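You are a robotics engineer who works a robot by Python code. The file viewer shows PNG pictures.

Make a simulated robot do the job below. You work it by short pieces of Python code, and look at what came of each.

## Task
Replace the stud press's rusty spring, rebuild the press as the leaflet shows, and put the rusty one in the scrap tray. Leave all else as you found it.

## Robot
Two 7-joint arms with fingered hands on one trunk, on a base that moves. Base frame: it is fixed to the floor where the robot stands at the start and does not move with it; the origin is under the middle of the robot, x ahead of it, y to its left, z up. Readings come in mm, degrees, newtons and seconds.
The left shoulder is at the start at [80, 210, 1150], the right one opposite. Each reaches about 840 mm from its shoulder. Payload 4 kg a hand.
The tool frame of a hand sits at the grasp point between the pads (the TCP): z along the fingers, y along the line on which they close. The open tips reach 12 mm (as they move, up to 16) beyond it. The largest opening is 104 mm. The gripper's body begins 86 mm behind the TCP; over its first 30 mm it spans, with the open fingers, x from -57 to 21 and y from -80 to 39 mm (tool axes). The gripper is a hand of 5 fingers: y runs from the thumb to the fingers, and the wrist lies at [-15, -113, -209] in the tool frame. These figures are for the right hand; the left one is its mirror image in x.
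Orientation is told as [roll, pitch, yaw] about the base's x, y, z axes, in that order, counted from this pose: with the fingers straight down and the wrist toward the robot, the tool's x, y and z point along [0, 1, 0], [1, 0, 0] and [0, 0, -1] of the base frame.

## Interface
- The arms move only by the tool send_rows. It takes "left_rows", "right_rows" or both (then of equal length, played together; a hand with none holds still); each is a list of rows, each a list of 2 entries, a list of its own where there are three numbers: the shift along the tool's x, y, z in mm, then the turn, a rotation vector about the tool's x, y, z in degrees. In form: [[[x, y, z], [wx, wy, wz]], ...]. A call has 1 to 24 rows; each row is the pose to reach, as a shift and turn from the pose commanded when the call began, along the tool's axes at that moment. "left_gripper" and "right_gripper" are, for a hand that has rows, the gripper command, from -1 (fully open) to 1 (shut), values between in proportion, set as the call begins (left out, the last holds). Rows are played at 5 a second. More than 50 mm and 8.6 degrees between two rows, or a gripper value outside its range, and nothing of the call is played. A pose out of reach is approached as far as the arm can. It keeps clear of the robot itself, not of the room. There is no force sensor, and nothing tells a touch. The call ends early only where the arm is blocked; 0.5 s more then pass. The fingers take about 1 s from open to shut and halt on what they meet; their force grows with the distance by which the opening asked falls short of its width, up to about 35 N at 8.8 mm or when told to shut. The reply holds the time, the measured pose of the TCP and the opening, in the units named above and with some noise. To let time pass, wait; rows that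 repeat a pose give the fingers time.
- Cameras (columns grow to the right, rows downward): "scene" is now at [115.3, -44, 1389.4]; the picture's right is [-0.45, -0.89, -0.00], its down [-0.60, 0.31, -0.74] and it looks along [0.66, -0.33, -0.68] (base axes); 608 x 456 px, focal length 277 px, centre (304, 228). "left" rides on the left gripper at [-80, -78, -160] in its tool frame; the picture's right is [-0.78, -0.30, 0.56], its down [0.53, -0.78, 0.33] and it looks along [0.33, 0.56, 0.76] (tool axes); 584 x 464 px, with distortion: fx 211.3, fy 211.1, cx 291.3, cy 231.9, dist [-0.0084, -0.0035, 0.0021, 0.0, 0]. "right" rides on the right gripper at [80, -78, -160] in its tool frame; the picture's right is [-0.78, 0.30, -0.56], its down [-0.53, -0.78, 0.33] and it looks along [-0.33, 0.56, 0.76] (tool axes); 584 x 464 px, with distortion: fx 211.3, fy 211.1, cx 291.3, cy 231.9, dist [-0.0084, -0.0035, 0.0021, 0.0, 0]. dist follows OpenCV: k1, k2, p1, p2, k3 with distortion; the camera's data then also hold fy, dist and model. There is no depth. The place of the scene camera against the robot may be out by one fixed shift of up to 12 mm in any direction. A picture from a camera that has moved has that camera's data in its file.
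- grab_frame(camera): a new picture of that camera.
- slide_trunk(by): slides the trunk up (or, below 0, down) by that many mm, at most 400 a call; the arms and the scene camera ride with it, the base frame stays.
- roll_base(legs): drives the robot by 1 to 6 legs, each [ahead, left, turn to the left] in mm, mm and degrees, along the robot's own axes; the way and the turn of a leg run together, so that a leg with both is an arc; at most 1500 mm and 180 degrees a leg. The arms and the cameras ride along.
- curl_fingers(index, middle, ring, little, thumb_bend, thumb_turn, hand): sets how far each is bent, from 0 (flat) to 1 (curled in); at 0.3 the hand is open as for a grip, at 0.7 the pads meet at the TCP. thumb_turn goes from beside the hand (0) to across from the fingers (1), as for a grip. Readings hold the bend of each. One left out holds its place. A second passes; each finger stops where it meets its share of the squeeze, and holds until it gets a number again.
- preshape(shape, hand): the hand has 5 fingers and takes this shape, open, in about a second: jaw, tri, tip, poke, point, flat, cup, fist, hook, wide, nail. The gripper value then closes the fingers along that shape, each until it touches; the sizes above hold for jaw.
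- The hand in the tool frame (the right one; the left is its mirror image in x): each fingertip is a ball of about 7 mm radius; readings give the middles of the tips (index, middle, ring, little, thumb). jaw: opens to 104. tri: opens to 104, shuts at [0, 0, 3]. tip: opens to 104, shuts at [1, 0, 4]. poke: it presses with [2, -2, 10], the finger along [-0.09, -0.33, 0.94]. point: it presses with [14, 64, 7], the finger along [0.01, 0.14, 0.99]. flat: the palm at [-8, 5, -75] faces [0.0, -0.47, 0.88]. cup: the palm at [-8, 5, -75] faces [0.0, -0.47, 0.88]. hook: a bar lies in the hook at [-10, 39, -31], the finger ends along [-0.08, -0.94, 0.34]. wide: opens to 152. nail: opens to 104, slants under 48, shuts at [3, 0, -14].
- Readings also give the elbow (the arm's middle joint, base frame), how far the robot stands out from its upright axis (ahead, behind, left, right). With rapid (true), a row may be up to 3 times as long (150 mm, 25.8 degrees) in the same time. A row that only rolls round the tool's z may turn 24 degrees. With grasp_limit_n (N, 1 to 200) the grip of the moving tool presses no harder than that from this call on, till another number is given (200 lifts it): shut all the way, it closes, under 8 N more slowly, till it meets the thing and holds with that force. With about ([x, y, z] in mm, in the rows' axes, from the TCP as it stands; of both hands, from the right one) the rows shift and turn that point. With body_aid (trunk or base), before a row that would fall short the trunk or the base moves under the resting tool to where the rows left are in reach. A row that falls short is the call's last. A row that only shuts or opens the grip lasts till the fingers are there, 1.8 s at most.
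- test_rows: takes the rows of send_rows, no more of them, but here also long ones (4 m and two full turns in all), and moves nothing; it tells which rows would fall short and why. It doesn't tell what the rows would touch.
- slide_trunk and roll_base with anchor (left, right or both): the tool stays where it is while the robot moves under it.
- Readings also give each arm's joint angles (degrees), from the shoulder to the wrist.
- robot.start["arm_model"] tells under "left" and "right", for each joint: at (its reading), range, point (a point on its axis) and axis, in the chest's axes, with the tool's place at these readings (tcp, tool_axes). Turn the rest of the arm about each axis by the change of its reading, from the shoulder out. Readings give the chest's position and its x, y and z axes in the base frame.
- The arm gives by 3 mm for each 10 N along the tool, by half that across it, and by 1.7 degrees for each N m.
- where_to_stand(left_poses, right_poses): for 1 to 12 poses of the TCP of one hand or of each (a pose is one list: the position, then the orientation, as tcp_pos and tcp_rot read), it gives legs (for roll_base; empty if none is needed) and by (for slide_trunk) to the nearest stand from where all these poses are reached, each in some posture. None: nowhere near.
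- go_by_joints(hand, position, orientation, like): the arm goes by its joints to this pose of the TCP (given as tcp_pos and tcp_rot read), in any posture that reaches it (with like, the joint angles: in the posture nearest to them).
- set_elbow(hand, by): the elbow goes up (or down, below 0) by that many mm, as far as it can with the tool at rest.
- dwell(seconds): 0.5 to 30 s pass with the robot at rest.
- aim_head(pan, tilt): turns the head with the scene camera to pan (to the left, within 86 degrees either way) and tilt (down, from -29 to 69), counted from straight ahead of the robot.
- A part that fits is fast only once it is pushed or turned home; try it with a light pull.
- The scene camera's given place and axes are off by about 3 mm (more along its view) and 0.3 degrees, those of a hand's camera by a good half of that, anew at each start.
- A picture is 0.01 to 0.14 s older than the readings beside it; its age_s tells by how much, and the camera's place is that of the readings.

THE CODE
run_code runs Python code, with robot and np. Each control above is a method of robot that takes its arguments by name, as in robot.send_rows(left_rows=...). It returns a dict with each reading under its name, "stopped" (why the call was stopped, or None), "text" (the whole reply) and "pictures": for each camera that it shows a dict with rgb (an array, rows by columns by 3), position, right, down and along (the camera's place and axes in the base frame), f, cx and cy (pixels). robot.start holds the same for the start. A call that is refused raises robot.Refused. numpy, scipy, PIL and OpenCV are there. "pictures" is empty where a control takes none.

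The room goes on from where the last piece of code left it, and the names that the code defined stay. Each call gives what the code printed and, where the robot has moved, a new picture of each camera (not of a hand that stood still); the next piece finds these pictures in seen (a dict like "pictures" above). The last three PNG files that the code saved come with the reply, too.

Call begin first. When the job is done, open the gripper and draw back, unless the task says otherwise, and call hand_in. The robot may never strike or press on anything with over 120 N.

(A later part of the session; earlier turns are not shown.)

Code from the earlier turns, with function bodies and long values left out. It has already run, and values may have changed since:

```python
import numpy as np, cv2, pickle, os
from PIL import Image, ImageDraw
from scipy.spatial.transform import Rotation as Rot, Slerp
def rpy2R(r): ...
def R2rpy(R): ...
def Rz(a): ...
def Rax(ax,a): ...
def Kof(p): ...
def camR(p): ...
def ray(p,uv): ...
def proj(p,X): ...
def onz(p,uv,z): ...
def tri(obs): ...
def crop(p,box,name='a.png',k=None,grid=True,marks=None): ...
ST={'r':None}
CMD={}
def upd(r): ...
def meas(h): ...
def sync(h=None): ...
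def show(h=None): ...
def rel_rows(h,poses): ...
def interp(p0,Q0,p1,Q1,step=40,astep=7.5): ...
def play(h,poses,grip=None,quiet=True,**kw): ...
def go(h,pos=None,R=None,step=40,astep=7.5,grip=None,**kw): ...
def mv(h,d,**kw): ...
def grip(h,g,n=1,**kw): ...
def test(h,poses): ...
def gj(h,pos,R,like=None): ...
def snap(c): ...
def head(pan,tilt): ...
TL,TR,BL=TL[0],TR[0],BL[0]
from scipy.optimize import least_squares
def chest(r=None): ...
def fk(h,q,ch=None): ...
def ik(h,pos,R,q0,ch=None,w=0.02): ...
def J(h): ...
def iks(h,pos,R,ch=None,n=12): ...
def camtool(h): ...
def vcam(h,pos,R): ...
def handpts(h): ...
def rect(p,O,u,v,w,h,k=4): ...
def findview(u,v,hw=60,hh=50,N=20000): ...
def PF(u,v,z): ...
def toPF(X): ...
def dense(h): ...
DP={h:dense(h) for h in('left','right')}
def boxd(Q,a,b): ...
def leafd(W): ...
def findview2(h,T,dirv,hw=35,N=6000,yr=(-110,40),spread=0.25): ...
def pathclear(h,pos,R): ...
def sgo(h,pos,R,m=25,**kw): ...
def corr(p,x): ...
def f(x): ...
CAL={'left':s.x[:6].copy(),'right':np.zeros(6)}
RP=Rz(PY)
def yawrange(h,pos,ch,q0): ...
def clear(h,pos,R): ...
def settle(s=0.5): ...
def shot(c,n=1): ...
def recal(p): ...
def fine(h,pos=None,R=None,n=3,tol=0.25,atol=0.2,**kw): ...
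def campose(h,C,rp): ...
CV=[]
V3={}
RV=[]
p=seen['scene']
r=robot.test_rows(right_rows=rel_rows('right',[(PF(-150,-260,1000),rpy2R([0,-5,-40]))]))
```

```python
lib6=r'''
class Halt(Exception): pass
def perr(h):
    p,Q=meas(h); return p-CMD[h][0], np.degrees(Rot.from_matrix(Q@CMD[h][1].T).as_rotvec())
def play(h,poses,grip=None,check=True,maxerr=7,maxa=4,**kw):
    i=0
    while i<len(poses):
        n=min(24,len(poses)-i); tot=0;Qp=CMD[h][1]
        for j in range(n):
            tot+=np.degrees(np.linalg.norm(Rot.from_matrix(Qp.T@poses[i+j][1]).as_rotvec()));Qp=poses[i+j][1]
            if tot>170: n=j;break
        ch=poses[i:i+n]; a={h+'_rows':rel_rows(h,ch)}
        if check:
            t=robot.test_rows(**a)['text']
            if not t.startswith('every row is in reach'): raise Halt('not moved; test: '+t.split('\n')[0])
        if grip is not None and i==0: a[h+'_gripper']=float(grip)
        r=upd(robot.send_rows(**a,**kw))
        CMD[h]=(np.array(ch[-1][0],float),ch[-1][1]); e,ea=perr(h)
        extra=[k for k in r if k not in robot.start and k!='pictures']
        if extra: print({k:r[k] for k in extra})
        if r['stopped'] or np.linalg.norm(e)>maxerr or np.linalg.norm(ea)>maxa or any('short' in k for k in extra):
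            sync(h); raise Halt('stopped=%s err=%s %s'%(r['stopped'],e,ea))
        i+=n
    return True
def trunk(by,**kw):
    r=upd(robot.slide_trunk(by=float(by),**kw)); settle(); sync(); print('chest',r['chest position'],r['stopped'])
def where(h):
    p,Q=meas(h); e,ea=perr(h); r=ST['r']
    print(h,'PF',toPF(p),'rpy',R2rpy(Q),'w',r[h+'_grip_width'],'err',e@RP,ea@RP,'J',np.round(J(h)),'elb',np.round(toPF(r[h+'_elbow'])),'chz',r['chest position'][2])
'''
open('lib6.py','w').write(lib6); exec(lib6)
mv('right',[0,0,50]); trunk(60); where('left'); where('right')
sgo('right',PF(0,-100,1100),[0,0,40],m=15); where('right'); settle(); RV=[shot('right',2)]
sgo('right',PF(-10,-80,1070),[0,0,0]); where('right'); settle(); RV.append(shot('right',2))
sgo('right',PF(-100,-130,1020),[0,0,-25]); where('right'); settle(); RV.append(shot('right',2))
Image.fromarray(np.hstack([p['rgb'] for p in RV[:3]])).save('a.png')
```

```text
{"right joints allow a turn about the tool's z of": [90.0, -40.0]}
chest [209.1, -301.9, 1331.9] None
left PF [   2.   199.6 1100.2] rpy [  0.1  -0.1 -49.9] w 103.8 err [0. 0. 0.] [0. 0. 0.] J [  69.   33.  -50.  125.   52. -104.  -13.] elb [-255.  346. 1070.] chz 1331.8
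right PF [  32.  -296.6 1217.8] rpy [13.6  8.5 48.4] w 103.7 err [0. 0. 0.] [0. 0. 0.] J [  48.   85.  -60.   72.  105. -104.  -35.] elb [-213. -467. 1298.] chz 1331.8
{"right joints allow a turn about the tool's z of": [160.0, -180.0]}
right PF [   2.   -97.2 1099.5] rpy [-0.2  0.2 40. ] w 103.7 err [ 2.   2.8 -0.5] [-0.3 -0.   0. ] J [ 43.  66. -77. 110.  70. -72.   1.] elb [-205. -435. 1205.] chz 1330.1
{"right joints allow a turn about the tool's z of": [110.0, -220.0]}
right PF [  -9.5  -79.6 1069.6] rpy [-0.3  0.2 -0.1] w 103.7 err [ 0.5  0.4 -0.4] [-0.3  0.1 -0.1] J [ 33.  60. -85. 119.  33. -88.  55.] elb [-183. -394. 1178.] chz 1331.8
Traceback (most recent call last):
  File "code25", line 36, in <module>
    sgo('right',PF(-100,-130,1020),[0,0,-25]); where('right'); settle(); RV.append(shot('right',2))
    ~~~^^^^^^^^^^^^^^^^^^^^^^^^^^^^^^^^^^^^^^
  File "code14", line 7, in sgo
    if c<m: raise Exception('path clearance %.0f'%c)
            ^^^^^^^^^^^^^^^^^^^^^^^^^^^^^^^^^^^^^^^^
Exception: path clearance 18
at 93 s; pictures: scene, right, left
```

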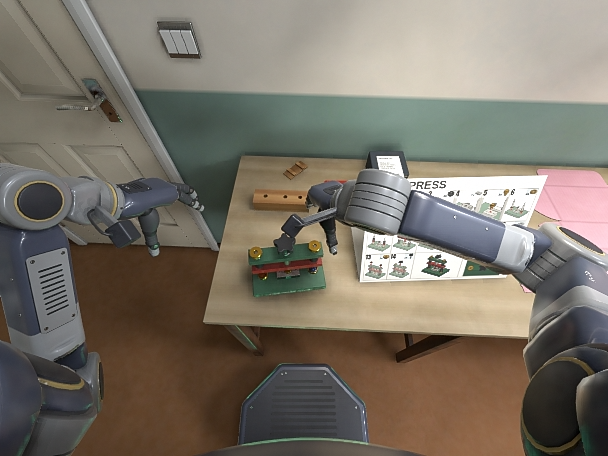

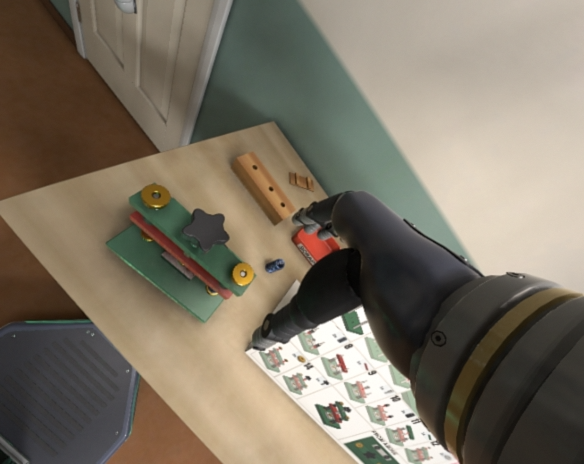

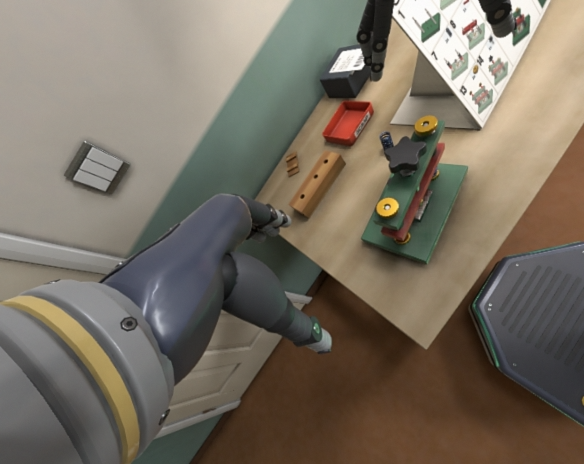

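```python
lib6=lib6.replace("extra=[k for k in r if k not in robot.start and k!='pictures']","extra=[k for k in r if k not in robot.start and k!='pictures' and 'joints allow' not in k]")
open('lib6.py','w').write(lib6); exec(lib6)
sgo('right',PF(-90,-140,1070),[0,0,-20]); where('right'); settle(); RV.append(shot('right',2))
sgo('right',PF(-120,-165,980),[0,-5,-25]); where('right'); settle(); RV.append(shot('right',2))
sgo('right',PF(-110,-160,920),[0,-15,-25]); where('right'); settle(); RV.append(shot('right',2))
Image.fromarray(np.hstack([p['rgb'] for p in RV[2:]])).save('a.png')
```

```text
right PF [ -88.9 -139.8 1067.9] rpy [ -0.1  -0.3 -20.1] w 103.7 err [ 1.1  0.2 -2.1] [-0.1 -0.3 -0.1] J [  44.   53.  -95.  137.   21. -107.   74.] elb [-228. -411. 1154.] chz 1330.1
right PF [-119.7 -165.5  979. ] rpy [ -0.2  -5.2 -24.9] w 103.7 err [ 0.3 -0.5 -1. ] [-0.2 -0.2  0.1] J [  62.   54. -136.  134.   -9.  -92.   92.] elb [-287. -450. 1163.] chz 1330.3
Traceback (most recent call last):
  File "code26", line 6, in <module>
    sgo('right',PF(-110,-160,920),[0,-15,-25]); where('right'); settle(); RV.append(shot('right',2))
    ~~~^^^^^^^^^^^^^^^^^^^^^^^^^^^^^^^^^^^^^^^
  File "code14", line 8, in sgo
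    ok=go(h,pos,R,**kw)
Halt: not moved; test: right hand would fall short: row 2 (row 2: joint 3 at its end (1 is at the shoulder); short by 15.0 mm and 3.0 degrees; another posture of the arm reaches the last pose; with body_aid the robot looks for a place from which the rows are in reach)
at 96 s; pictures: scene, right
```

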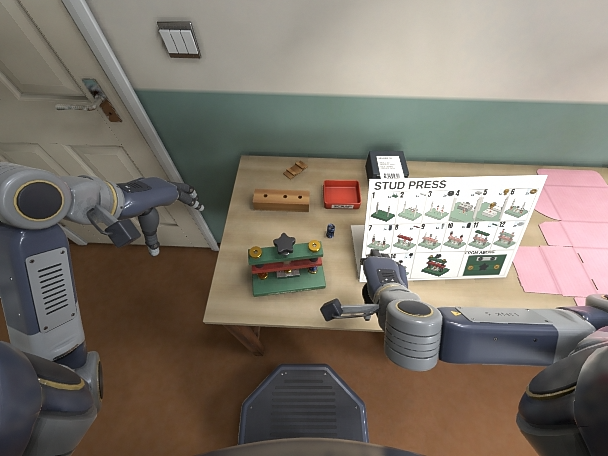

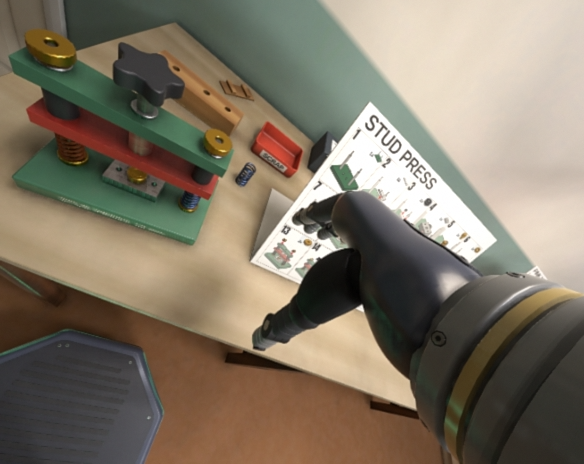

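```python
r=upd(robot.set_elbow(hand='right',by=-100)); settle(); sync('right'); where('right')
for q,e in iks('right',PF(-110,-160,920),[0,-15,-25]): print(q,toPF(e))
print(test('right',interp(*CMD['right'],PF(-110,-160,920),rpy2R([0,-15,-25]))))
```

```text
right PF [-119.4 -164.2  978.1] rpy [ -0.3  -5.  -24.9] w 103.7 err [0. 0. 0.] [0. 0. 0.] J [  90.   37. -145.  134.  -19.  -85.   67.] elb [-403. -402. 1097.] chz 1330.6
[ 22.4 -46.  -27.4 120.1 -30.5 -26.9  13.6] [-568.7 -104.7 1135.2]
[ 35.4 -51.3 -30.1 120.  163.   22.6 171. ] [-553.   -50.8 1156.9]
[ 16.1 -43.8 -25.8 120.1 -35.4 -29.6  22.4] [-571.8 -130.1 1126.7]
[ 38.8 -52.8 -29.9 120.1  -8.8 -21.9 -19.1] [-546.4  -36.8 1163.3]
[ 63.7 -65.  -28.6 120.1  31.8 -27.5 -78.6] [-466.4   51.5 1219.7]
[ 56.9 -61.7 -29.6 120.1  23.2 -24.3 -64.6] [-493.4   31.5 1203.5]
[  2.2 -39.7 -21.2 120.1 -41.9 -35.9  36.9] [-570.4 -182.7 1112.2]
right hand would fall short: row 2 (row 2: joint 3 at its end (1 is at the shoulder); short by 15.0 mm and 2.0 degrees; another posture of the arm reaches the last pose; with body_aid the robot looks for a place from which the rows are in reach)
right fingertips at the last pose, as now bent (base frame): [[524.0, -553.0, 933.0], [518.0, -569.0, 933.0], [509.0, -584.0, 936.0], [497.0, -595.0, 954.0], [419.0, -510.0, 904.0]]
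at 98 s; pictures: scene
```

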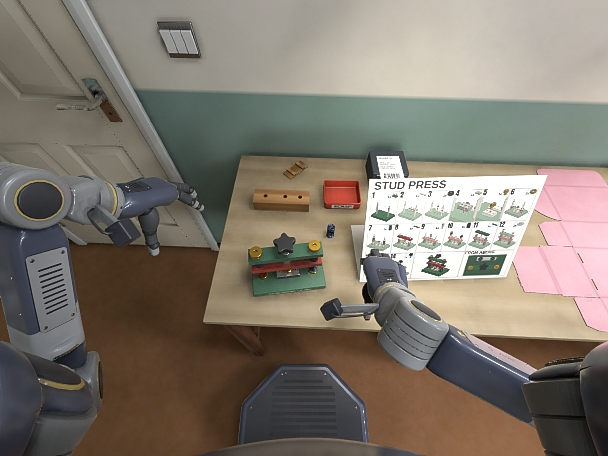

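```python
lib7=r'''
from scipy.ndimage import map_coordinates, gaussian_filter
def fproj(p,X):
    Y=(X-p['position'])@np.array([p['right'],p['down'],p['along']]).T; d=p.get('dist',np.zeros(5))
    z=np.maximum(Y[:,2],1.); x=Y[:,0]/z; y=Y[:,1]/z; r2=np.minimum(x*x+y*y,5); f=1+d[0]*r2+d[1]*r2*r2
    return np.c_[p['f']*(x*f+2*d[2]*x*y+d[3]*(r2+2*x*x))+p['cx'], p.get('fy',p['f'])*(y*f+d[2]*(r2+2*y*y)+2*d[3]*x*y)+p['cy']]
def seg(a,b,n=12,m=0.08):
    a=np.array(a,float);b=np.array(b,float); t=np.linspace(m,1-m,n)[:,None]; return a+(b-a)*t, np.tile((b-a)/np.linalg.norm(b-a),(n,1))
def circ(c,r,n=32,R=np.eye(3),a0=0,a1=360):
    a=np.radians(a0+(a1-a0)*(np.arange(n)+.5)/n); return np.array(c)+r*np.c_[np.cos(a),np.sin(a),0*a]@R.T, np.c_[-np.sin(a),np.cos(a),0*a]@R.T
def sil(c0,c1,r,C,n=6,m=0.12):
    c0=np.array(c0,float);c1=np.array(c1,float); ax=(c1-c0)/np.linalg.norm(c1-c0); w=C-c0; w=w-ax*(w@ax); d=np.linalg.norm(w); w/=d; s=np.cross(ax,w); k=min(r/d,.99)
    o=[seg(c0+r*(k*w+g*np.sqrt(1-k*k)*s),c1+r*(k*w+g*np.sqrt(1-k*k)*s),n,m) for g in(1,-1)]
    return np.vstack([o[0][0],o[1][0]]),np.vstack([o[0][1],o[1][1]])
def boxedges(c,R,h,top=True,bot=True,vert=True,n=(6,16,3)):
    E=[]; c=np.array(c,float); h=np.array(h,float); P=lambda *s:c+R@(h*s)
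    for z in([1] if top else [])+([-1] if bot else []):
        for s in(1,-1): E+=[seg(P(-1,s,z),P(1,s,z),n[0],.12),seg(P(s,-1,z),P(s,1,z),n[1],.03)]
    if vert:
        for a in(1,-1):
            for b in(1,-1): E.append(seg(P(a,b,-1),P(a,b,1),n[2],.25))
    return np.vstack([e[0] for e in E]),np.vstack([e[1] for e in E])
def hidden(C,X,occ,eps=0.7):
    D=C-X; L=np.linalg.norm(D,axis=1); D=D/L[:,None]; hid=np.zeros(len(X),bool)
    for o in occ:
        with np.errstate(all='ignore'):
            if o[0]=='box':
                x=(X-o[1])@o[2]; d=D@o[2]; h=np.array(o[3])-0.15; t1=(-h-x)/d; t2=(h-x)/d
                a=np.minimum(t1,t2).max(1); b=np.maximum(t1,t2).min(1)
            else:
                _,c,z0,z1,r=o[:5]; Q=o[5] if len(o)>5 else np.eye(3); x=(X-np.array(c))@Q; d=D@Q; r=r-0.15
                A=(d[:,:2]**2).sum(1); B=(x[:,:2]*d[:,:2]).sum(1); Cc=(x[:,:2]**2).sum(1)-r*r; q=B*B-A*Cc; s=np.sqrt(np.maximum(q,0))
                t1=(z0+.15-x[:,2])/d[:,2]; t2=(z1-.15-x[:,2])/d[:,2]
                a=np.maximum((-B-s)/A,np.minimum(t1,t2)); b=np.minimum((-B+s)/A,np.maximum(t1,t2)); b[q<0]=-1e9
            hid|=(b>np.maximum(a,0)+1e-3)&(b>0)&(a<L)
    return hid
JAWMASK={'left':np.array([(0,290),(70,270),(160,235),(215,190),(250,190),(296,212),(290,232),(255,250),(290,295),(325,318),(338,350),(315,360),(225,312),(178,385),(140,464),(0,464)])}
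JAWMASK['right']=JAWMASK['left']*[-1,1]+[584,0]
def pmask(p):
    m=np.zeros(p['rgb'].shape[:2],'u1')
    for poly in p.get('mask',[JAWMASK[p['cam']]] if p['cam'] in JAWMASK else []): cv2.fillPoly(m,[np.array(poly,'i4')],1)
    return m
def emeasure(p,X,T,occ,rad,thr):
    uv=fproj(p,X); t=fproj(p,X+0.3*T)-uv; t/=np.linalg.norm(t,axis=1)[:,None]+1e-9; n=t[:,::-1]*[1,-1]; H,W=p['rgb'].shape[:2]
    ok=(uv[:,0]>4)&(uv[:,0]<W-5)&(uv[:,1]>4)&(uv[:,1]<H-5)&((X-p['position'])@p['along']>20)&~hidden(p['position'],X,occ)
    m=pmask(p); ii=np.clip(np.round(uv).astype(int),0,[W-1,H-1]); ok&=m[ii[:,1],ii[:,0]]==0
    s=np.arange(-rad-0.75,rad+0.76,0.25); im=p['rgb'].astype('f4'); prof=0
    for k in(-.7,0,.7):
        P=uv[:,None,:]+s[None,:,None]*n[:,None,:]+k*t[:,None,:]
        prof=prof+np.stack([cv2.remap(im[...,c],P[...,0].astype('f4'),P[...,1].astype('f4'),cv2.INTER_CUBIC) for c in range(3)],-1)/3
    g=np.linalg.norm(prof[:,4:]-prof[:,:-4],axis=2); s=s[2:-2]
    pk=np.zeros_like(g); pk[:,1:-1]=np.where((g[:,1:-1]>=g[:,2:])&(g[:,1:-1]>g[:,:-2]),g[:,1:-1],0)
    j=np.clip((pk*np.exp(-.5*(s/(0.7*rad))**2)).argmax(1),1,len(s)-2); I=np.arange(len(X)); a,b,c=g[I,j-1],g[I,j],g[I,j+1]
    off=s[j]+0.25*np.clip(.5*(a-c)/(a-2*b+c-1e-9),-1,1); ok&=pk[I,j]>thr
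    return ok,uv+off[:,None]*n,n,np.minimum(1,pk[I,j]/30)
def efit(model,P0,free,views,rads=(3,2,1.5,1.2),thr=8,prior=None,cal=(),verbose=True):
    P=dict(P0); prior=prior or {}; free=list(free); x=np.r_[[P[k] for k in free],np.concatenate([CAL[c] for c in cal]) if cal else []]; xi=x.copy(); nf=len(free)
    def un(x):
        Q=dict(P); Q.update(zip(free,x[:nf])); vs=[]
        for v in views:
            if v['cam'] in cal:
                i=cal.index(v['cam']); q=dict(v); q.update(v['raw']); vs.append(corr(q,x[nf+6*i:nf+6*i+6]))
            else: vs.append(v)
        return Q,vs
    def geo(Q,v):
        E,occ=model(Q,v); return np.vstack([e[0] for e in E]),np.vstack([e[1] for e in E]),occ
    for rad in rads:
        Q,vs=un(x); M=[emeasure(v,*geo(Q,v),rad,thr) for v in vs]
        def res(x):
            Q,vs=un(x); o=[]
            for v,(ok,tg,n,w) in zip(vs,M): o.append((((fproj(v,geo(Q,v)[0])-tg)*n).sum(1)*w)[ok])
            pr=[(x[i]-xi[i])/prior.get(k,20)*0.3 for i,k in enumerate(free)]
            return np.r_[np.concatenate(o),pr,np.concatenate([x[nf+6*i:nf+6*i+6]/[2,2,2,.3,.3,.3]*.3 for i in range(len(cal))]) if cal else []]
        s=least_squares(res,x,loss='soft_l1' if rad>2 else 'cauchy',f_scale=0.25*rad,max_nfev=12,diff_step=None,x_scale=1.0); x=s.x
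    Q,vs=un(x); sd=0.35*np.sqrt(np.diag(np.linalg.inv(s.jac.T@s.jac+1e-9*np.eye(len(x)))))
    if verbose: print('n',[int(m[0].sum()) for m in M],'mad %.2f'%np.median(np.abs(s.fun)),' '.join('%s=%.2f(%.2f)'%(k,Q[k],sd[i]) for i,k in enumerate(free)))
    if cal: Q['cal']={c:x[nf+6*i:nf+6*i+6] for i,c in enumerate(cal)}; print(np.round(x[nf:],2).tolist(),np.round(sd[nf:],2).tolist())
    return Q
def overlay(model,P,v,name=None,k=None,pad=15,box=None,grid=True):
    E,occ=model(P,v); X=np.vstack([e[0] for e in E]); uv=fproj(v,X[~hidden(v['position'],X,occ)])
    H,W=v['rgb'].shape[:2]; uv=uv[(uv[:,0]>0)&(uv[:,0]<W)&(uv[:,1]>0)&(uv[:,1]<H)]
    return crop(v,box if box is not None else np.r_[uv.min(0)-pad,uv.max(0)+pad],name,k=k,marks=uv,grid=grid)
def tile(ims,name='a.png'):
    I=Image.new('RGB',(sum(i.width+6 for i in ims),max(i.height for i in ims))); x=0
    for i in ims: I.paste(i,(x,0)); x+=i.width+6
    I.save(name)
'''
open('lib7.py','w').write(lib7); exec(lib7)
def pressmodel(P,v):
    R=Rz(P['yaw']); O=np.array([P['x'],P['y'],0]); F=lambda u,w,z:O+R@np.array([u,w,0])+[0,0,z]; E=[];occ=[]; C=v['position']
    def bx(c,h,**kw):
        occ.append(('box',F(*c),R,h)); E.append(boxedges(F(*c),R,h,**kw))
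    bx((0,0,(P['g0']+P['g1'])/2),(P['bw']/2,P['bl']/2,(P['g1']-P['g0'])/2))
    bx((0,0,(P['r0']+P['r1'])/2),(P['bw']/2,P['bl']/2,(P['r1']-P['r0'])/2))
    bx((P['bu'],0,P['bz']-11),(P['BW']/2,P['BL']/2,11),bot=False,vert=False,n=(12,16,3))
    bx((0,0,P['dz']-8),(P['dw']/2,P['dl']/2,8),bot=False,vert=False,n=(4,8,3))
    bx((P['fu'],0,P['fz']-5),(P['fw']/2,P['fl']/2,5),bot=False,vert=False,n=(3,8,3))
    for s in(1,-1):
        c=F(0,s*P['cs'],0); occ+=[('cyl',c,P['nz']-10,P['nz'],P['nr']),('cyl',c,P['r1'],P['g0'],P['sr']),('cyl',c,823,P['r0'],11),('cyl',c,P['g1'],P['nz']-10,9)]
        E+=[circ(c+[0,0,P['nz']],P['nr'],28),circ(c+[0,0,P['nz']],P['hr'],12),sil(c+[0,0,P['r1']],c+[0,0,P['g0']],P['sr'],C),circ(c+[0,0,P['r1']],P['sr'],20)]
        c=F(P['fu'],s*P['fs'],0); occ.append(('cyl',c,P['fz'],P['fnz'],P['fnr'])); E.append(circ(c+[0,0,P['fnz']],P['fnr'],16))
    c=F(0,0,0); occ+=[('cyl',c,P['kz']-16,P['kz'],32),('cyl',c,P['g1'],P['kz'],8),('cyl',c,P['g1'],P['g1']+4,12),('cyl',c,P['r1'],P['g0']-4,P['pr'])]
    E.append(sil(c+[0,0,P['r1']],c+[0,0,P['g0']-8],P['pr'],C))
    return E,occ
PM=dict(x=613.2,y=-402.5,yaw=-13.1,g0=934.5,g1=950,r0=882,r1=898,bw=36,bl=178,bu=11,bz=823,BW=129,BL=197,dz=839,dw=32,dl=60,fu=53,fz=834,fw=20,fl=100,cs=70,nz=967,nr=15,hr=4,sr=12,fs=32,fnz=848,fnr=10,kz=998,pr=11)
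CV=[recal(v) for v in CV]
tile([overlay(pressmodel,PM,v,k=3) for v in (CV[0],CV[6])],'a.png'); tile([overlay(pressmodel,PM,v,k=3) for v in (CV[7],RV[3])],'b.png')
```

```text
at 98 s; pictures: a.png, b.png
```

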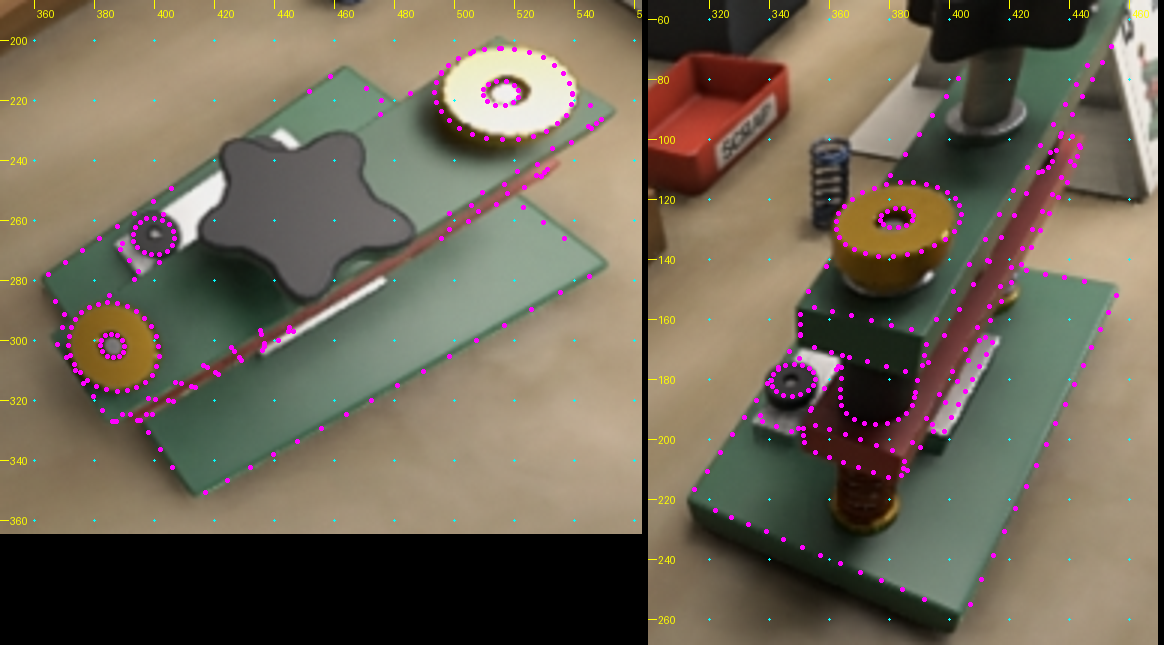

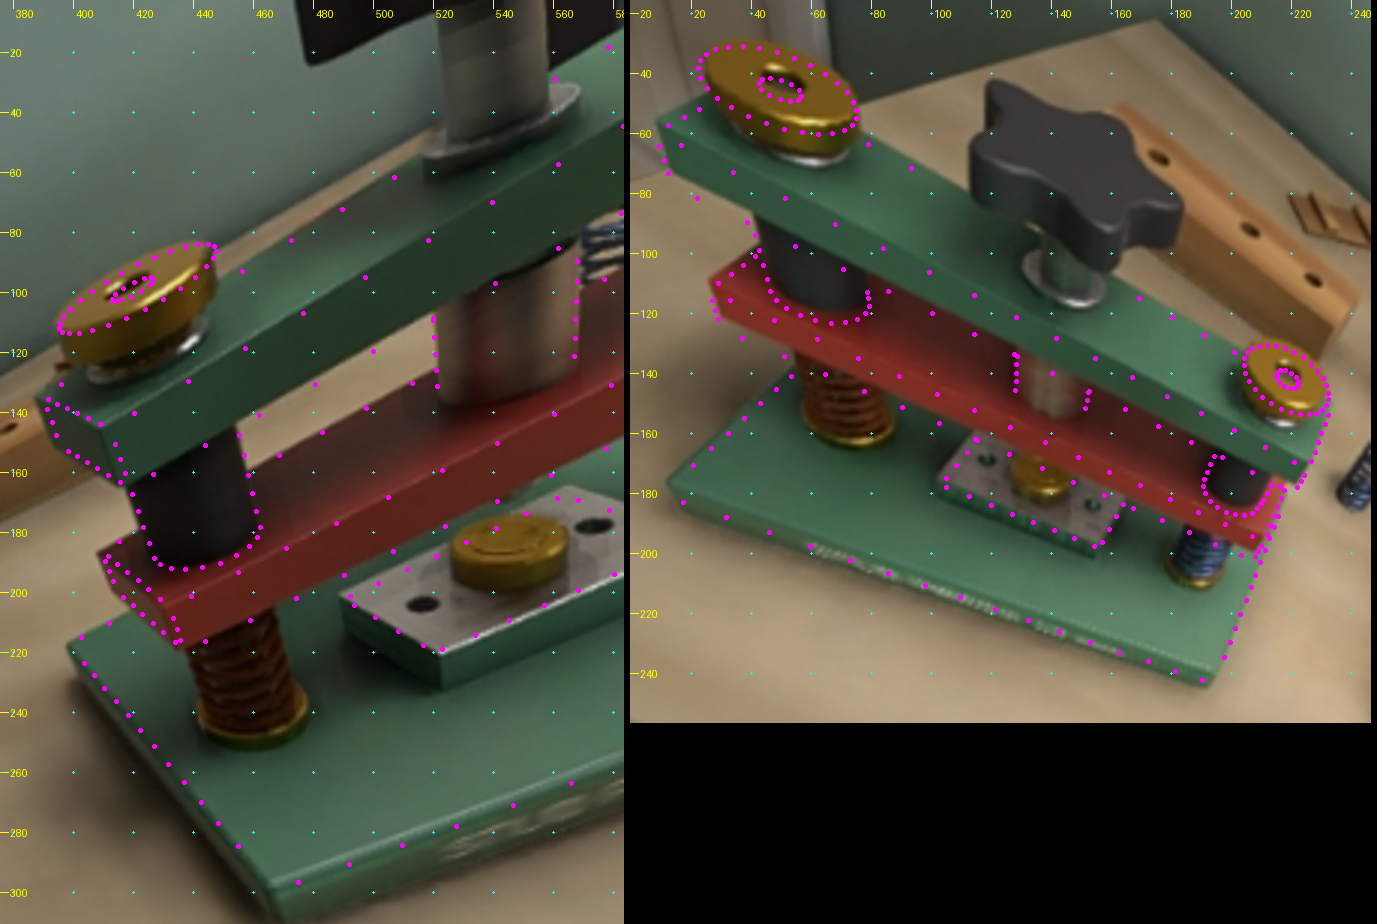

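```python
import time; t0=time.time()
free=[k for k in PM if k not in('kz',)]
PM2=efit(pressmodel,PM,free,CV+RV,rads=(3,2.5,2,1.5,1.2),cal=('left','right'),prior={k:3 for k in free}); print(time.time()-t0)
CAL.update(PM2.pop('cal')); CV=[recal(v) for v in CV]; RV=[recal(v) for v in RV]
for v in CV+RV:
    Q=efit(pressmodel,dict(PM2),['x','y','yaw'],[v],rads=(1.5,1.2))
tile([overlay(pressmodel,PM2,v,k=4) for v in (CV[2],CV[6])],'a.png'); tile([overlay(pressmodel,PM2,v,k=3) for v in (CV[4],RV[3])],'b.png')
```

```text
n [201, 207, 209, 231, 182, 254, 233, 179, 241, 214, 228, 264] mad 0.27 x=614.03(0.04) y=-402.17(0.04) yaw=-12.90(0.03) g0=935.37(0.21) g1=951.01(0.18) r0=883.21(0.24) r1=899.22(0.25) bw=35.67(0.08) bl=179.29(0.12) bu=11.92(0.09) bz=825.93(0.32) BW=128.94(0.15) BL=198.27(0.19) dz=841.27(0.20) dw=35.41(0.22) dl=62.15(0.29) fu=54.57(0.12) fz=833.63(0.47) fw=22.28(0.32) fl=103.85(0.29) cs=70.04(0.04) nz=967.51(0.18) nr=14.33(0.03) hr=4.04(0.05) sr=12.04(0.08) fs=32.09(0.13) fnz=846.42(0.48) fnr=12.43(0.09) pr=11.04(0.07)
[0.13, -1.68, -1.66, -0.3, -0.19, 0.02, 0.14, 2.58, -0.45, 0.3, 0.06, -0.12] [0.17, 0.19, 0.15, 0.03, 0.03, 0.02, 0.29, 0.34, 0.22, 0.05, 0.05, 0.04]
136.20084381103516
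n [204] mad 0.24 x=613.92(0.06) y=-402.54(0.10) yaw=-13.03(0.05)
n [206] mad 0.27 x=614.25(0.07) y=-402.41(0.09) yaw=-12.94(0.06)
n [210] mad 0.24 x=613.76(0.06) y=-402.05(0.07) yaw=-13.00(0.06)
n [231] mad 0.31 x=614.47(0.06) y=-401.90(0.07) yaw=-13.05(0.05)
n [181] mad 0.21 x=614.01(0.07) y=-402.15(0.07) yaw=-12.87(0.06)
n [255] mad 0.18 x=613.92(0.09) y=-403.24(0.10) yaw=-13.01(0.08)
n [231] mad 0.20 x=613.99(0.06) y=-401.53(0.11) yaw=-12.87(0.06)
n [178] mad 0.28 x=614.14(0.10) y=-402.19(0.08) yaw=-13.00(0.12)
n [243] mad 0.18 x=614.07(0.09) y=-401.79(0.12) yaw=-13.02(0.08)
n [215] mad 0.17 x=614.06(0.07) y=-402.07(0.09) yaw=-12.85(0.06)
n [235] mad 0.18 x=613.07(0.08) y=-403.24(0.08) yaw=-12.74(0.07)
n [263] mad 0.19 x=614.32(0.08) y=-402.10(0.05) yaw=-12.84(0.08)
at 98 s; pictures: a.png, b.png
```

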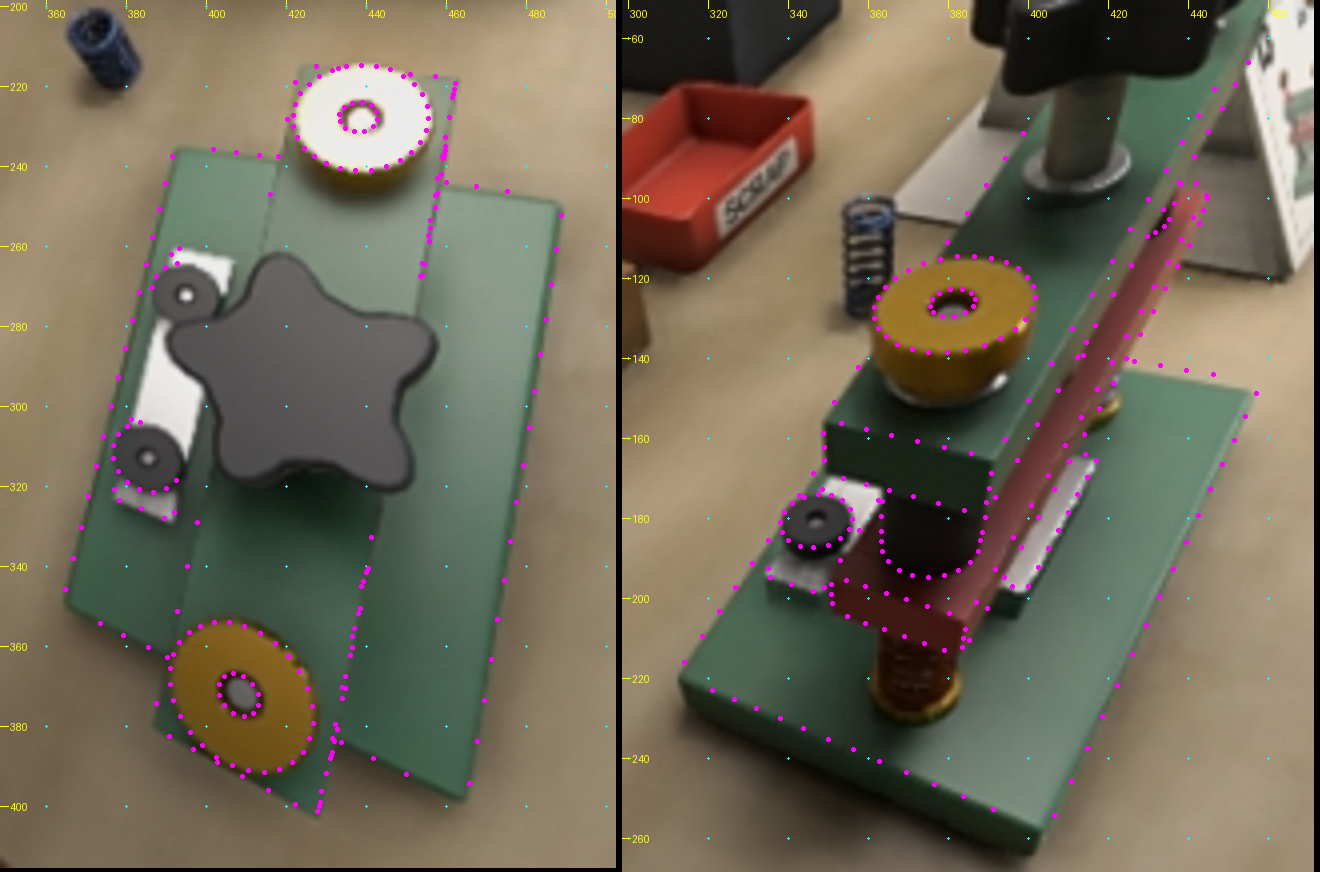

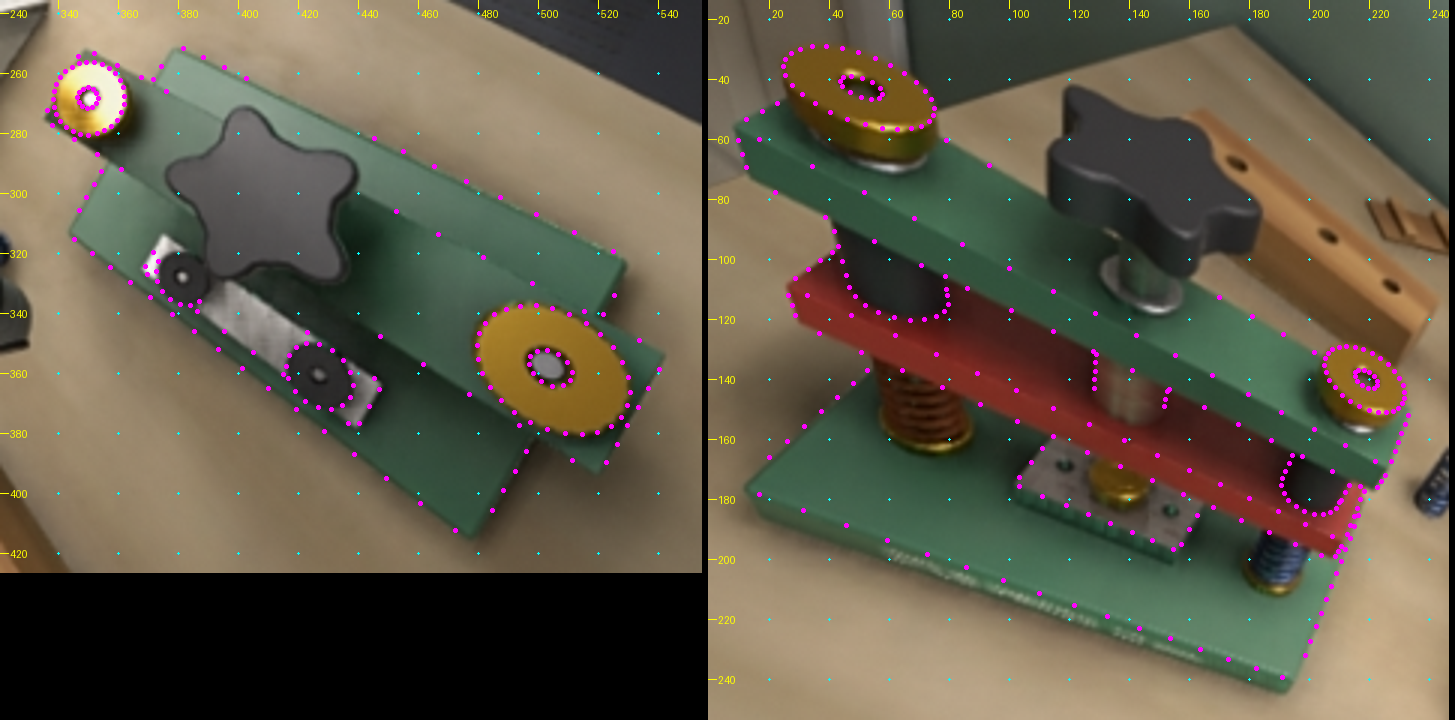

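```python
PC=np.array([614.0,-402.2,0.]); PY=-12.9; RP=Rz(PY)
FT={}; ims=[]
for shp in('tri','tip','nail'):
    r=upd(robot.preshape(shape=shp,hand='left')); FT[shp]=[]
    print(shp)
    for g in(-1,-0.4,0,0.2,0.4,0.6,0.8,1):
        grip('left',g,n=2); r=settle(); FT[shp].append((g,r['left_grip_width'],np.array(r['left_fingertips'])))
        print(g,r['left_grip_width'],r['left_fingertips'],r['left_bend'])
        if g==0.4:
            p=shot('left'); P,Q=meas('left'); ims.append(crop(p,(200,170,360,340),None,k=3,marks=fproj(p,P+np.array(r['left_fingertips'])@Q.T)))
            p=shot('right'); 
    grip('left',-1,n=2)
tile(ims)
```

```text
tri
-1 102.2 [[-7.5, 58.4, 2.7], [9.0, 58.8, 4.3], [25.0, -7.6, -55.1], [36.8, -8.7, -61.9], [0.2, -60.0, 1.9]] [0.31, 0.3, 0.95, 0.96, 0.3, 0.97]
-0.4 72.1 [[-8.4, 43.0, 4.1], [8.4, 44.1, 4.2], [25.0, -7.6, -55.1], [36.8, -8.7, -61.9], [-0.1, -44.4, 3.1]] [0.42, 0.42, 0.95, 0.96, 0.42, 0.99]
0 51.2 [[-8.4, 32.6, 4.7], [9.5, 33.3, 4.5], [25.0, -7.6, -55.1], [36.8, -8.7, -61.9], [-0.2, -34.3, 3.5]] [0.5, 0.5, 0.95, 0.96, 0.5, 1.0]
0.2 41.4 [[-8.7, 28.1, 3.6], [8.9, 28.1, 5.0], [25.0, -7.6, -55.1], [35.9, -7.6, -61.3], [-0.3, -28.8, 3.3]] [0.54, 0.54, 0.95, 0.96, 0.54, 1.0]
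0.4 30.3 [[-8.2, 22.1, 3.9], [8.9, 22.2, 4.3], [25.0, -7.6, -55.1], [37.3, -7.6, -61.6], [0.2, -22.8, 2.4]] [0.58, 0.58, 0.95, 0.96, 0.58, 1.0]
0.6 20.1 [[-9.2, 17.1, 3.2], [8.8, 17.7, 3.8], [25.1, -6.8, -54.7], [37.3, -7.6, -61.6], [-0.3, -18.2, 3.3]] [0.62, 0.62, 0.95, 0.96, 0.63, 1.0]
0.8 10.5 [[-7.7, 11.9, 3.9], [9.2, 11.8, 3.9], [24.4, -7.2, -55.0], [36.0, -7.7, -61.6], [-0.2, -13.6, 2.9]] [0.66, 0.66, 0.95, 0.96, 0.66, 1.0]
1 0.0 [[-9.1, 2.4, 3.1], [10.8, 0.4, 2.0], [24.8, -7.4, -63.3], [35.5, -6.9, -68.2], [0.1, 0.9, 0.2]] [0.71, 0.72, 1.0, 1.0, 0.76, 1.0]
tip
-1 97.9 [[-0.5, 57.9, 1.7], [9.6, -4.3, -46.8], [25.2, -6.7, -57.0], [36.4, -8.6, -61.8], [-0.4, -60.6, 1.9]] [0.3, 0.93, 0.95, 0.96, 0.34, 0.97]
-0.4 74.2 [[-0.6, 43.2, 5.0], [9.6, -4.3, -46.8], [24.5, -7.7, -55.9], [37.2, -8.4, -62.3], [0.0, -45.1, 3.5]] [0.42, 0.93, 0.95, 0.96, 0.41, 1.0]
0 49.7 [[0.5, 32.1, 3.7], [9.6, -4.3, -46.8], [25.1, -7.7, -55.9], [35.4, -7.9, -62.2], [-0.1, -33.9, 2.7]] [0.5, 0.93, 0.95, 0.96, 0.51, 1.0]
0.2 42.7 [[-0.7, 28.0, 3.6], [9.6, -3.2, -47.6], [25.2, -7.0, -55.3], [35.4, -7.9, -62.2], [-0.4, -28.8, 2.7]] [0.54, 0.93, 0.95, 0.96, 0.55, 1.0]
0.4 29.5 [[-0.1, 23.7, 4.0], [8.2, -4.2, -47.2], [25.3, -7.7, -56.2], [35.4, -7.9, -62.2], [0.7, -24.0, 3.1]] [0.57, 0.93, 0.95, 0.96, 0.58, 1.0]
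0.6 21.5 [[0.1, 16.8, 4.1], [8.7, -4.4, -48.6], [25.3, -7.7, -56.2], [35.4, -7.9, -62.2], [0.3, -18.0, 3.3]] [0.62, 0.93, 0.95, 0.96, 0.62, 1.0]
0.8 10.0 [[-0.6, 11.8, 4.2], [9.0, -4.0, -46.6], [24.5, -7.2, -54.7], [35.4, -7.9, -62.2], [-0.2, -12.5, 3.4]] [0.65, 0.93, 0.95, 0.96, 0.66, 1.0]
1 0.1 [[-7.5, -22.9, -9.9], [9.1, 1.5, -52.3], [24.2, -7.1, -62.6], [36.3, -5.9, -67.5], [5.5, 13.0, -6.6]] [0.8, 0.96, 0.99, 1.0, 0.8, 1.0]
nail
-1 98.0 [[-0.3, 58.3, 1.7], [9.6, -3.5, -46.5], [23.3, -7.6, -55.3], [36.2, -8.2, -62.6], [0.6, -59.7, 1.6]] [0.3, 0.93, 0.95, 0.96, 0.34, 0.97]
-0.4 78.1 [[-0.5, 42.9, 4.3], [9.6, -3.5, -46.5], [25.4, -6.6, -54.9], [37.9, -8.8, -62.2], [0.2, -44.6, 2.7]] [0.41, 0.93, 0.95, 0.96, 0.4, 1.0]
0 51.2 [[-0.3, 33.5, -11.5], [9.6, -3.5, -46.5], [25.4, -6.6, -54.9], [37.9, -8.8, -62.2], [-0.2, -34.1, -12.9]] [0.56, 0.93, 0.95, 0.96, 0.38, 1.0]
0.2 41.5 [[-0.6, 28.1, -12.3], [9.6, -3.5, -46.5], [25.4, -6.6, -54.9], [37.9, -8.8, -62.2], [-0.8, -28.3, -13.9]] [0.63, 0.93, 0.95, 0.96, 0.42, 1.0]
0.4 30.5 [[-2.2, 23.1, -13.7], [9.6, -3.5, -46.5], [24.7, -7.5, -54.7], [35.9, -8.6, -62.4], [-2.5, -21.9, -14.2]] [0.7, 0.93, 0.95, 0.96, 0.5, 1.0]
0.6 21.2 [[-3.1, 18.4, -14.4], [9.6, -3.5, -46.5], [25.8, -6.4, -55.1], [36.8, -7.6, -61.9], [-2.6, -17.7, -15.1]] [0.72, 0.93, 0.95, 0.96, 0.5, 1.0]
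0.8 9.8 [[-3.2, 12.0, -13.7], [9.6, -3.5, -46.5], [25.8, -6.4, -55.1], [36.0, -7.9, -60.9], [-1.7, -13.4, -15.5]] [0.74, 0.93, 0.95, 0.96, 0.5, 1.0]
1 0.1 [[-4.8, 2.7, -14.3], [8.0, -3.7, -55.8], [25.2, -6.5, -63.3], [36.1, -7.3, -68.9], [-3.2, -5.1, -14.6]] [0.77, 0.99, 1.0, 1.0, 0.52, 1.0]
at 157 s; pictures: scene, left, a.png
```

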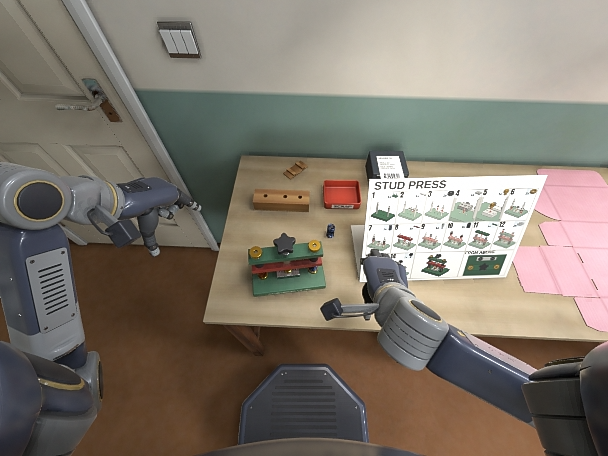

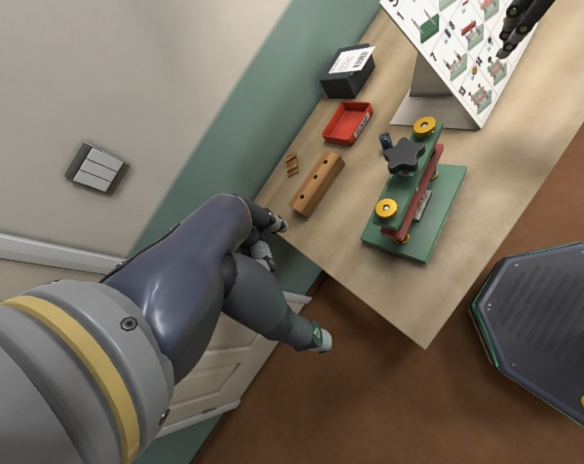

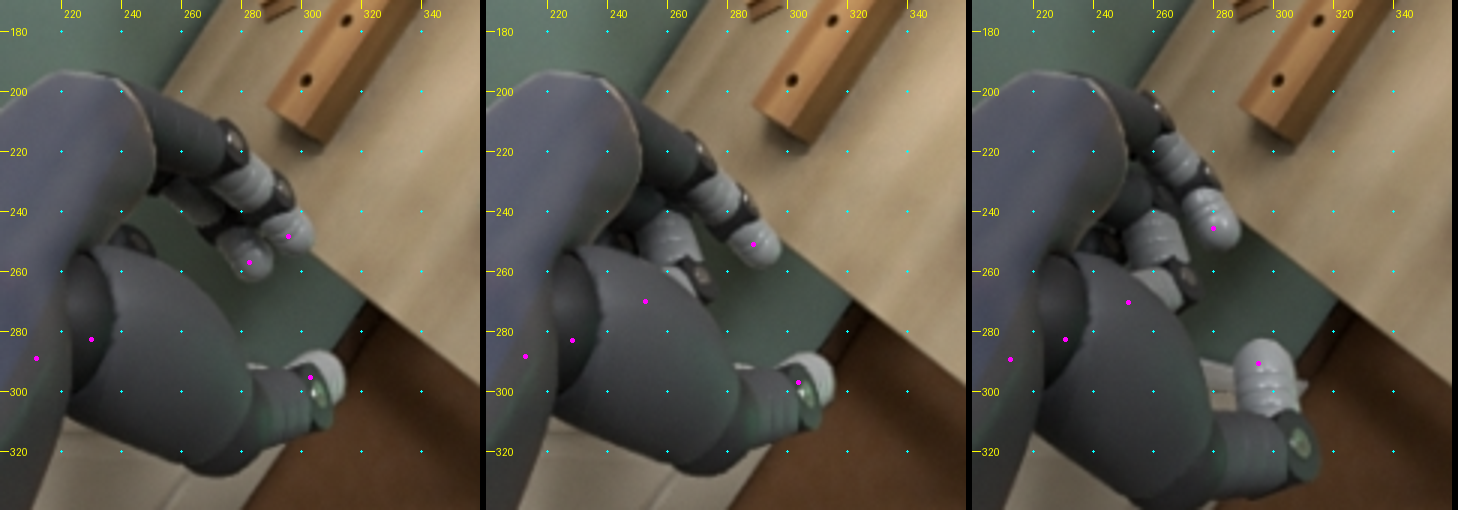

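```python
def topview(p,c,z,half=45,k=8):
    O=PF(c[0]+half,c[1]+half,z); im=rect(p,O,RP@[0,-1,0],RP@[-1,0,0],2*half,2*half,k); I=Image.fromarray(im); D=ImageDraw.Draw(I)
    for t in range(-int(half//10)*10,int(half)+1,10):
        X=(half+t)*k
        D.text((X+2,2),'%.0f'%(c[1]-t),fill=(255,255,0)); D.text((2,X-5),'%.0f'%(c[0]-t),fill=(255,255,0))
        for t2 in range(-int(half//10)*10,int(half)+1,10):
            Y=(half+t2)*k; D.ellipse([X-1,Y-1,X+1,Y+1],fill=(0,255,255))
    return I
def star(c,P,n=60):
    a=np.radians((np.arange(n)+.5)*360/n); f=lambda a:(P['r0']+P['a1']*np.cos(5*(a-np.radians(P['phi'])))+P['a2']*np.cos(10*(a-np.radians(P['phi']))))[:,None]*np.c_[np.cos(a),np.sin(a),0*a]@RP.T
    T=f(a+.001)-f(a); return c+f(a),T/np.linalg.norm(T,axis=1)[:,None]
def knobmodel(P,v): return [star(PF(P['u'],P['v'],P['z']),P)],[]
KN=efit(knobmodel,dict(u=0,v=0,z=998,r0=25,a1=4.5,a2=0.5,phi=0),['u','v','z','r0','a1','a2','phi'],CV[:7]+RV,rads=(4,3,2,1.5))
tile([topview(CV[i],(0,0),KN['z'],40,6) for i in(1,2,3)],'a.png')
tile([overlay(knobmodel,KN,v,k=5,pad=30) for v in (CV[6],RV[3])],'b.png')
tile([topview(v,(255,-10),846,100,3) for v in(CV[0],CV[1],RV[1])],'c.png')
```

```text
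n [58, 54, 59, 59, 60, 60, 51, 57, 59, 59, 59] mad 0.42 u=-0.41(0.05) v=-0.23(0.05) z=996.57(0.09) r0=21.60(0.04) a1=4.18(0.05) a2=0.57(0.05) phi=-0.01(0.15)
at 157 s; pictures: a.png, b.png, c.png
```

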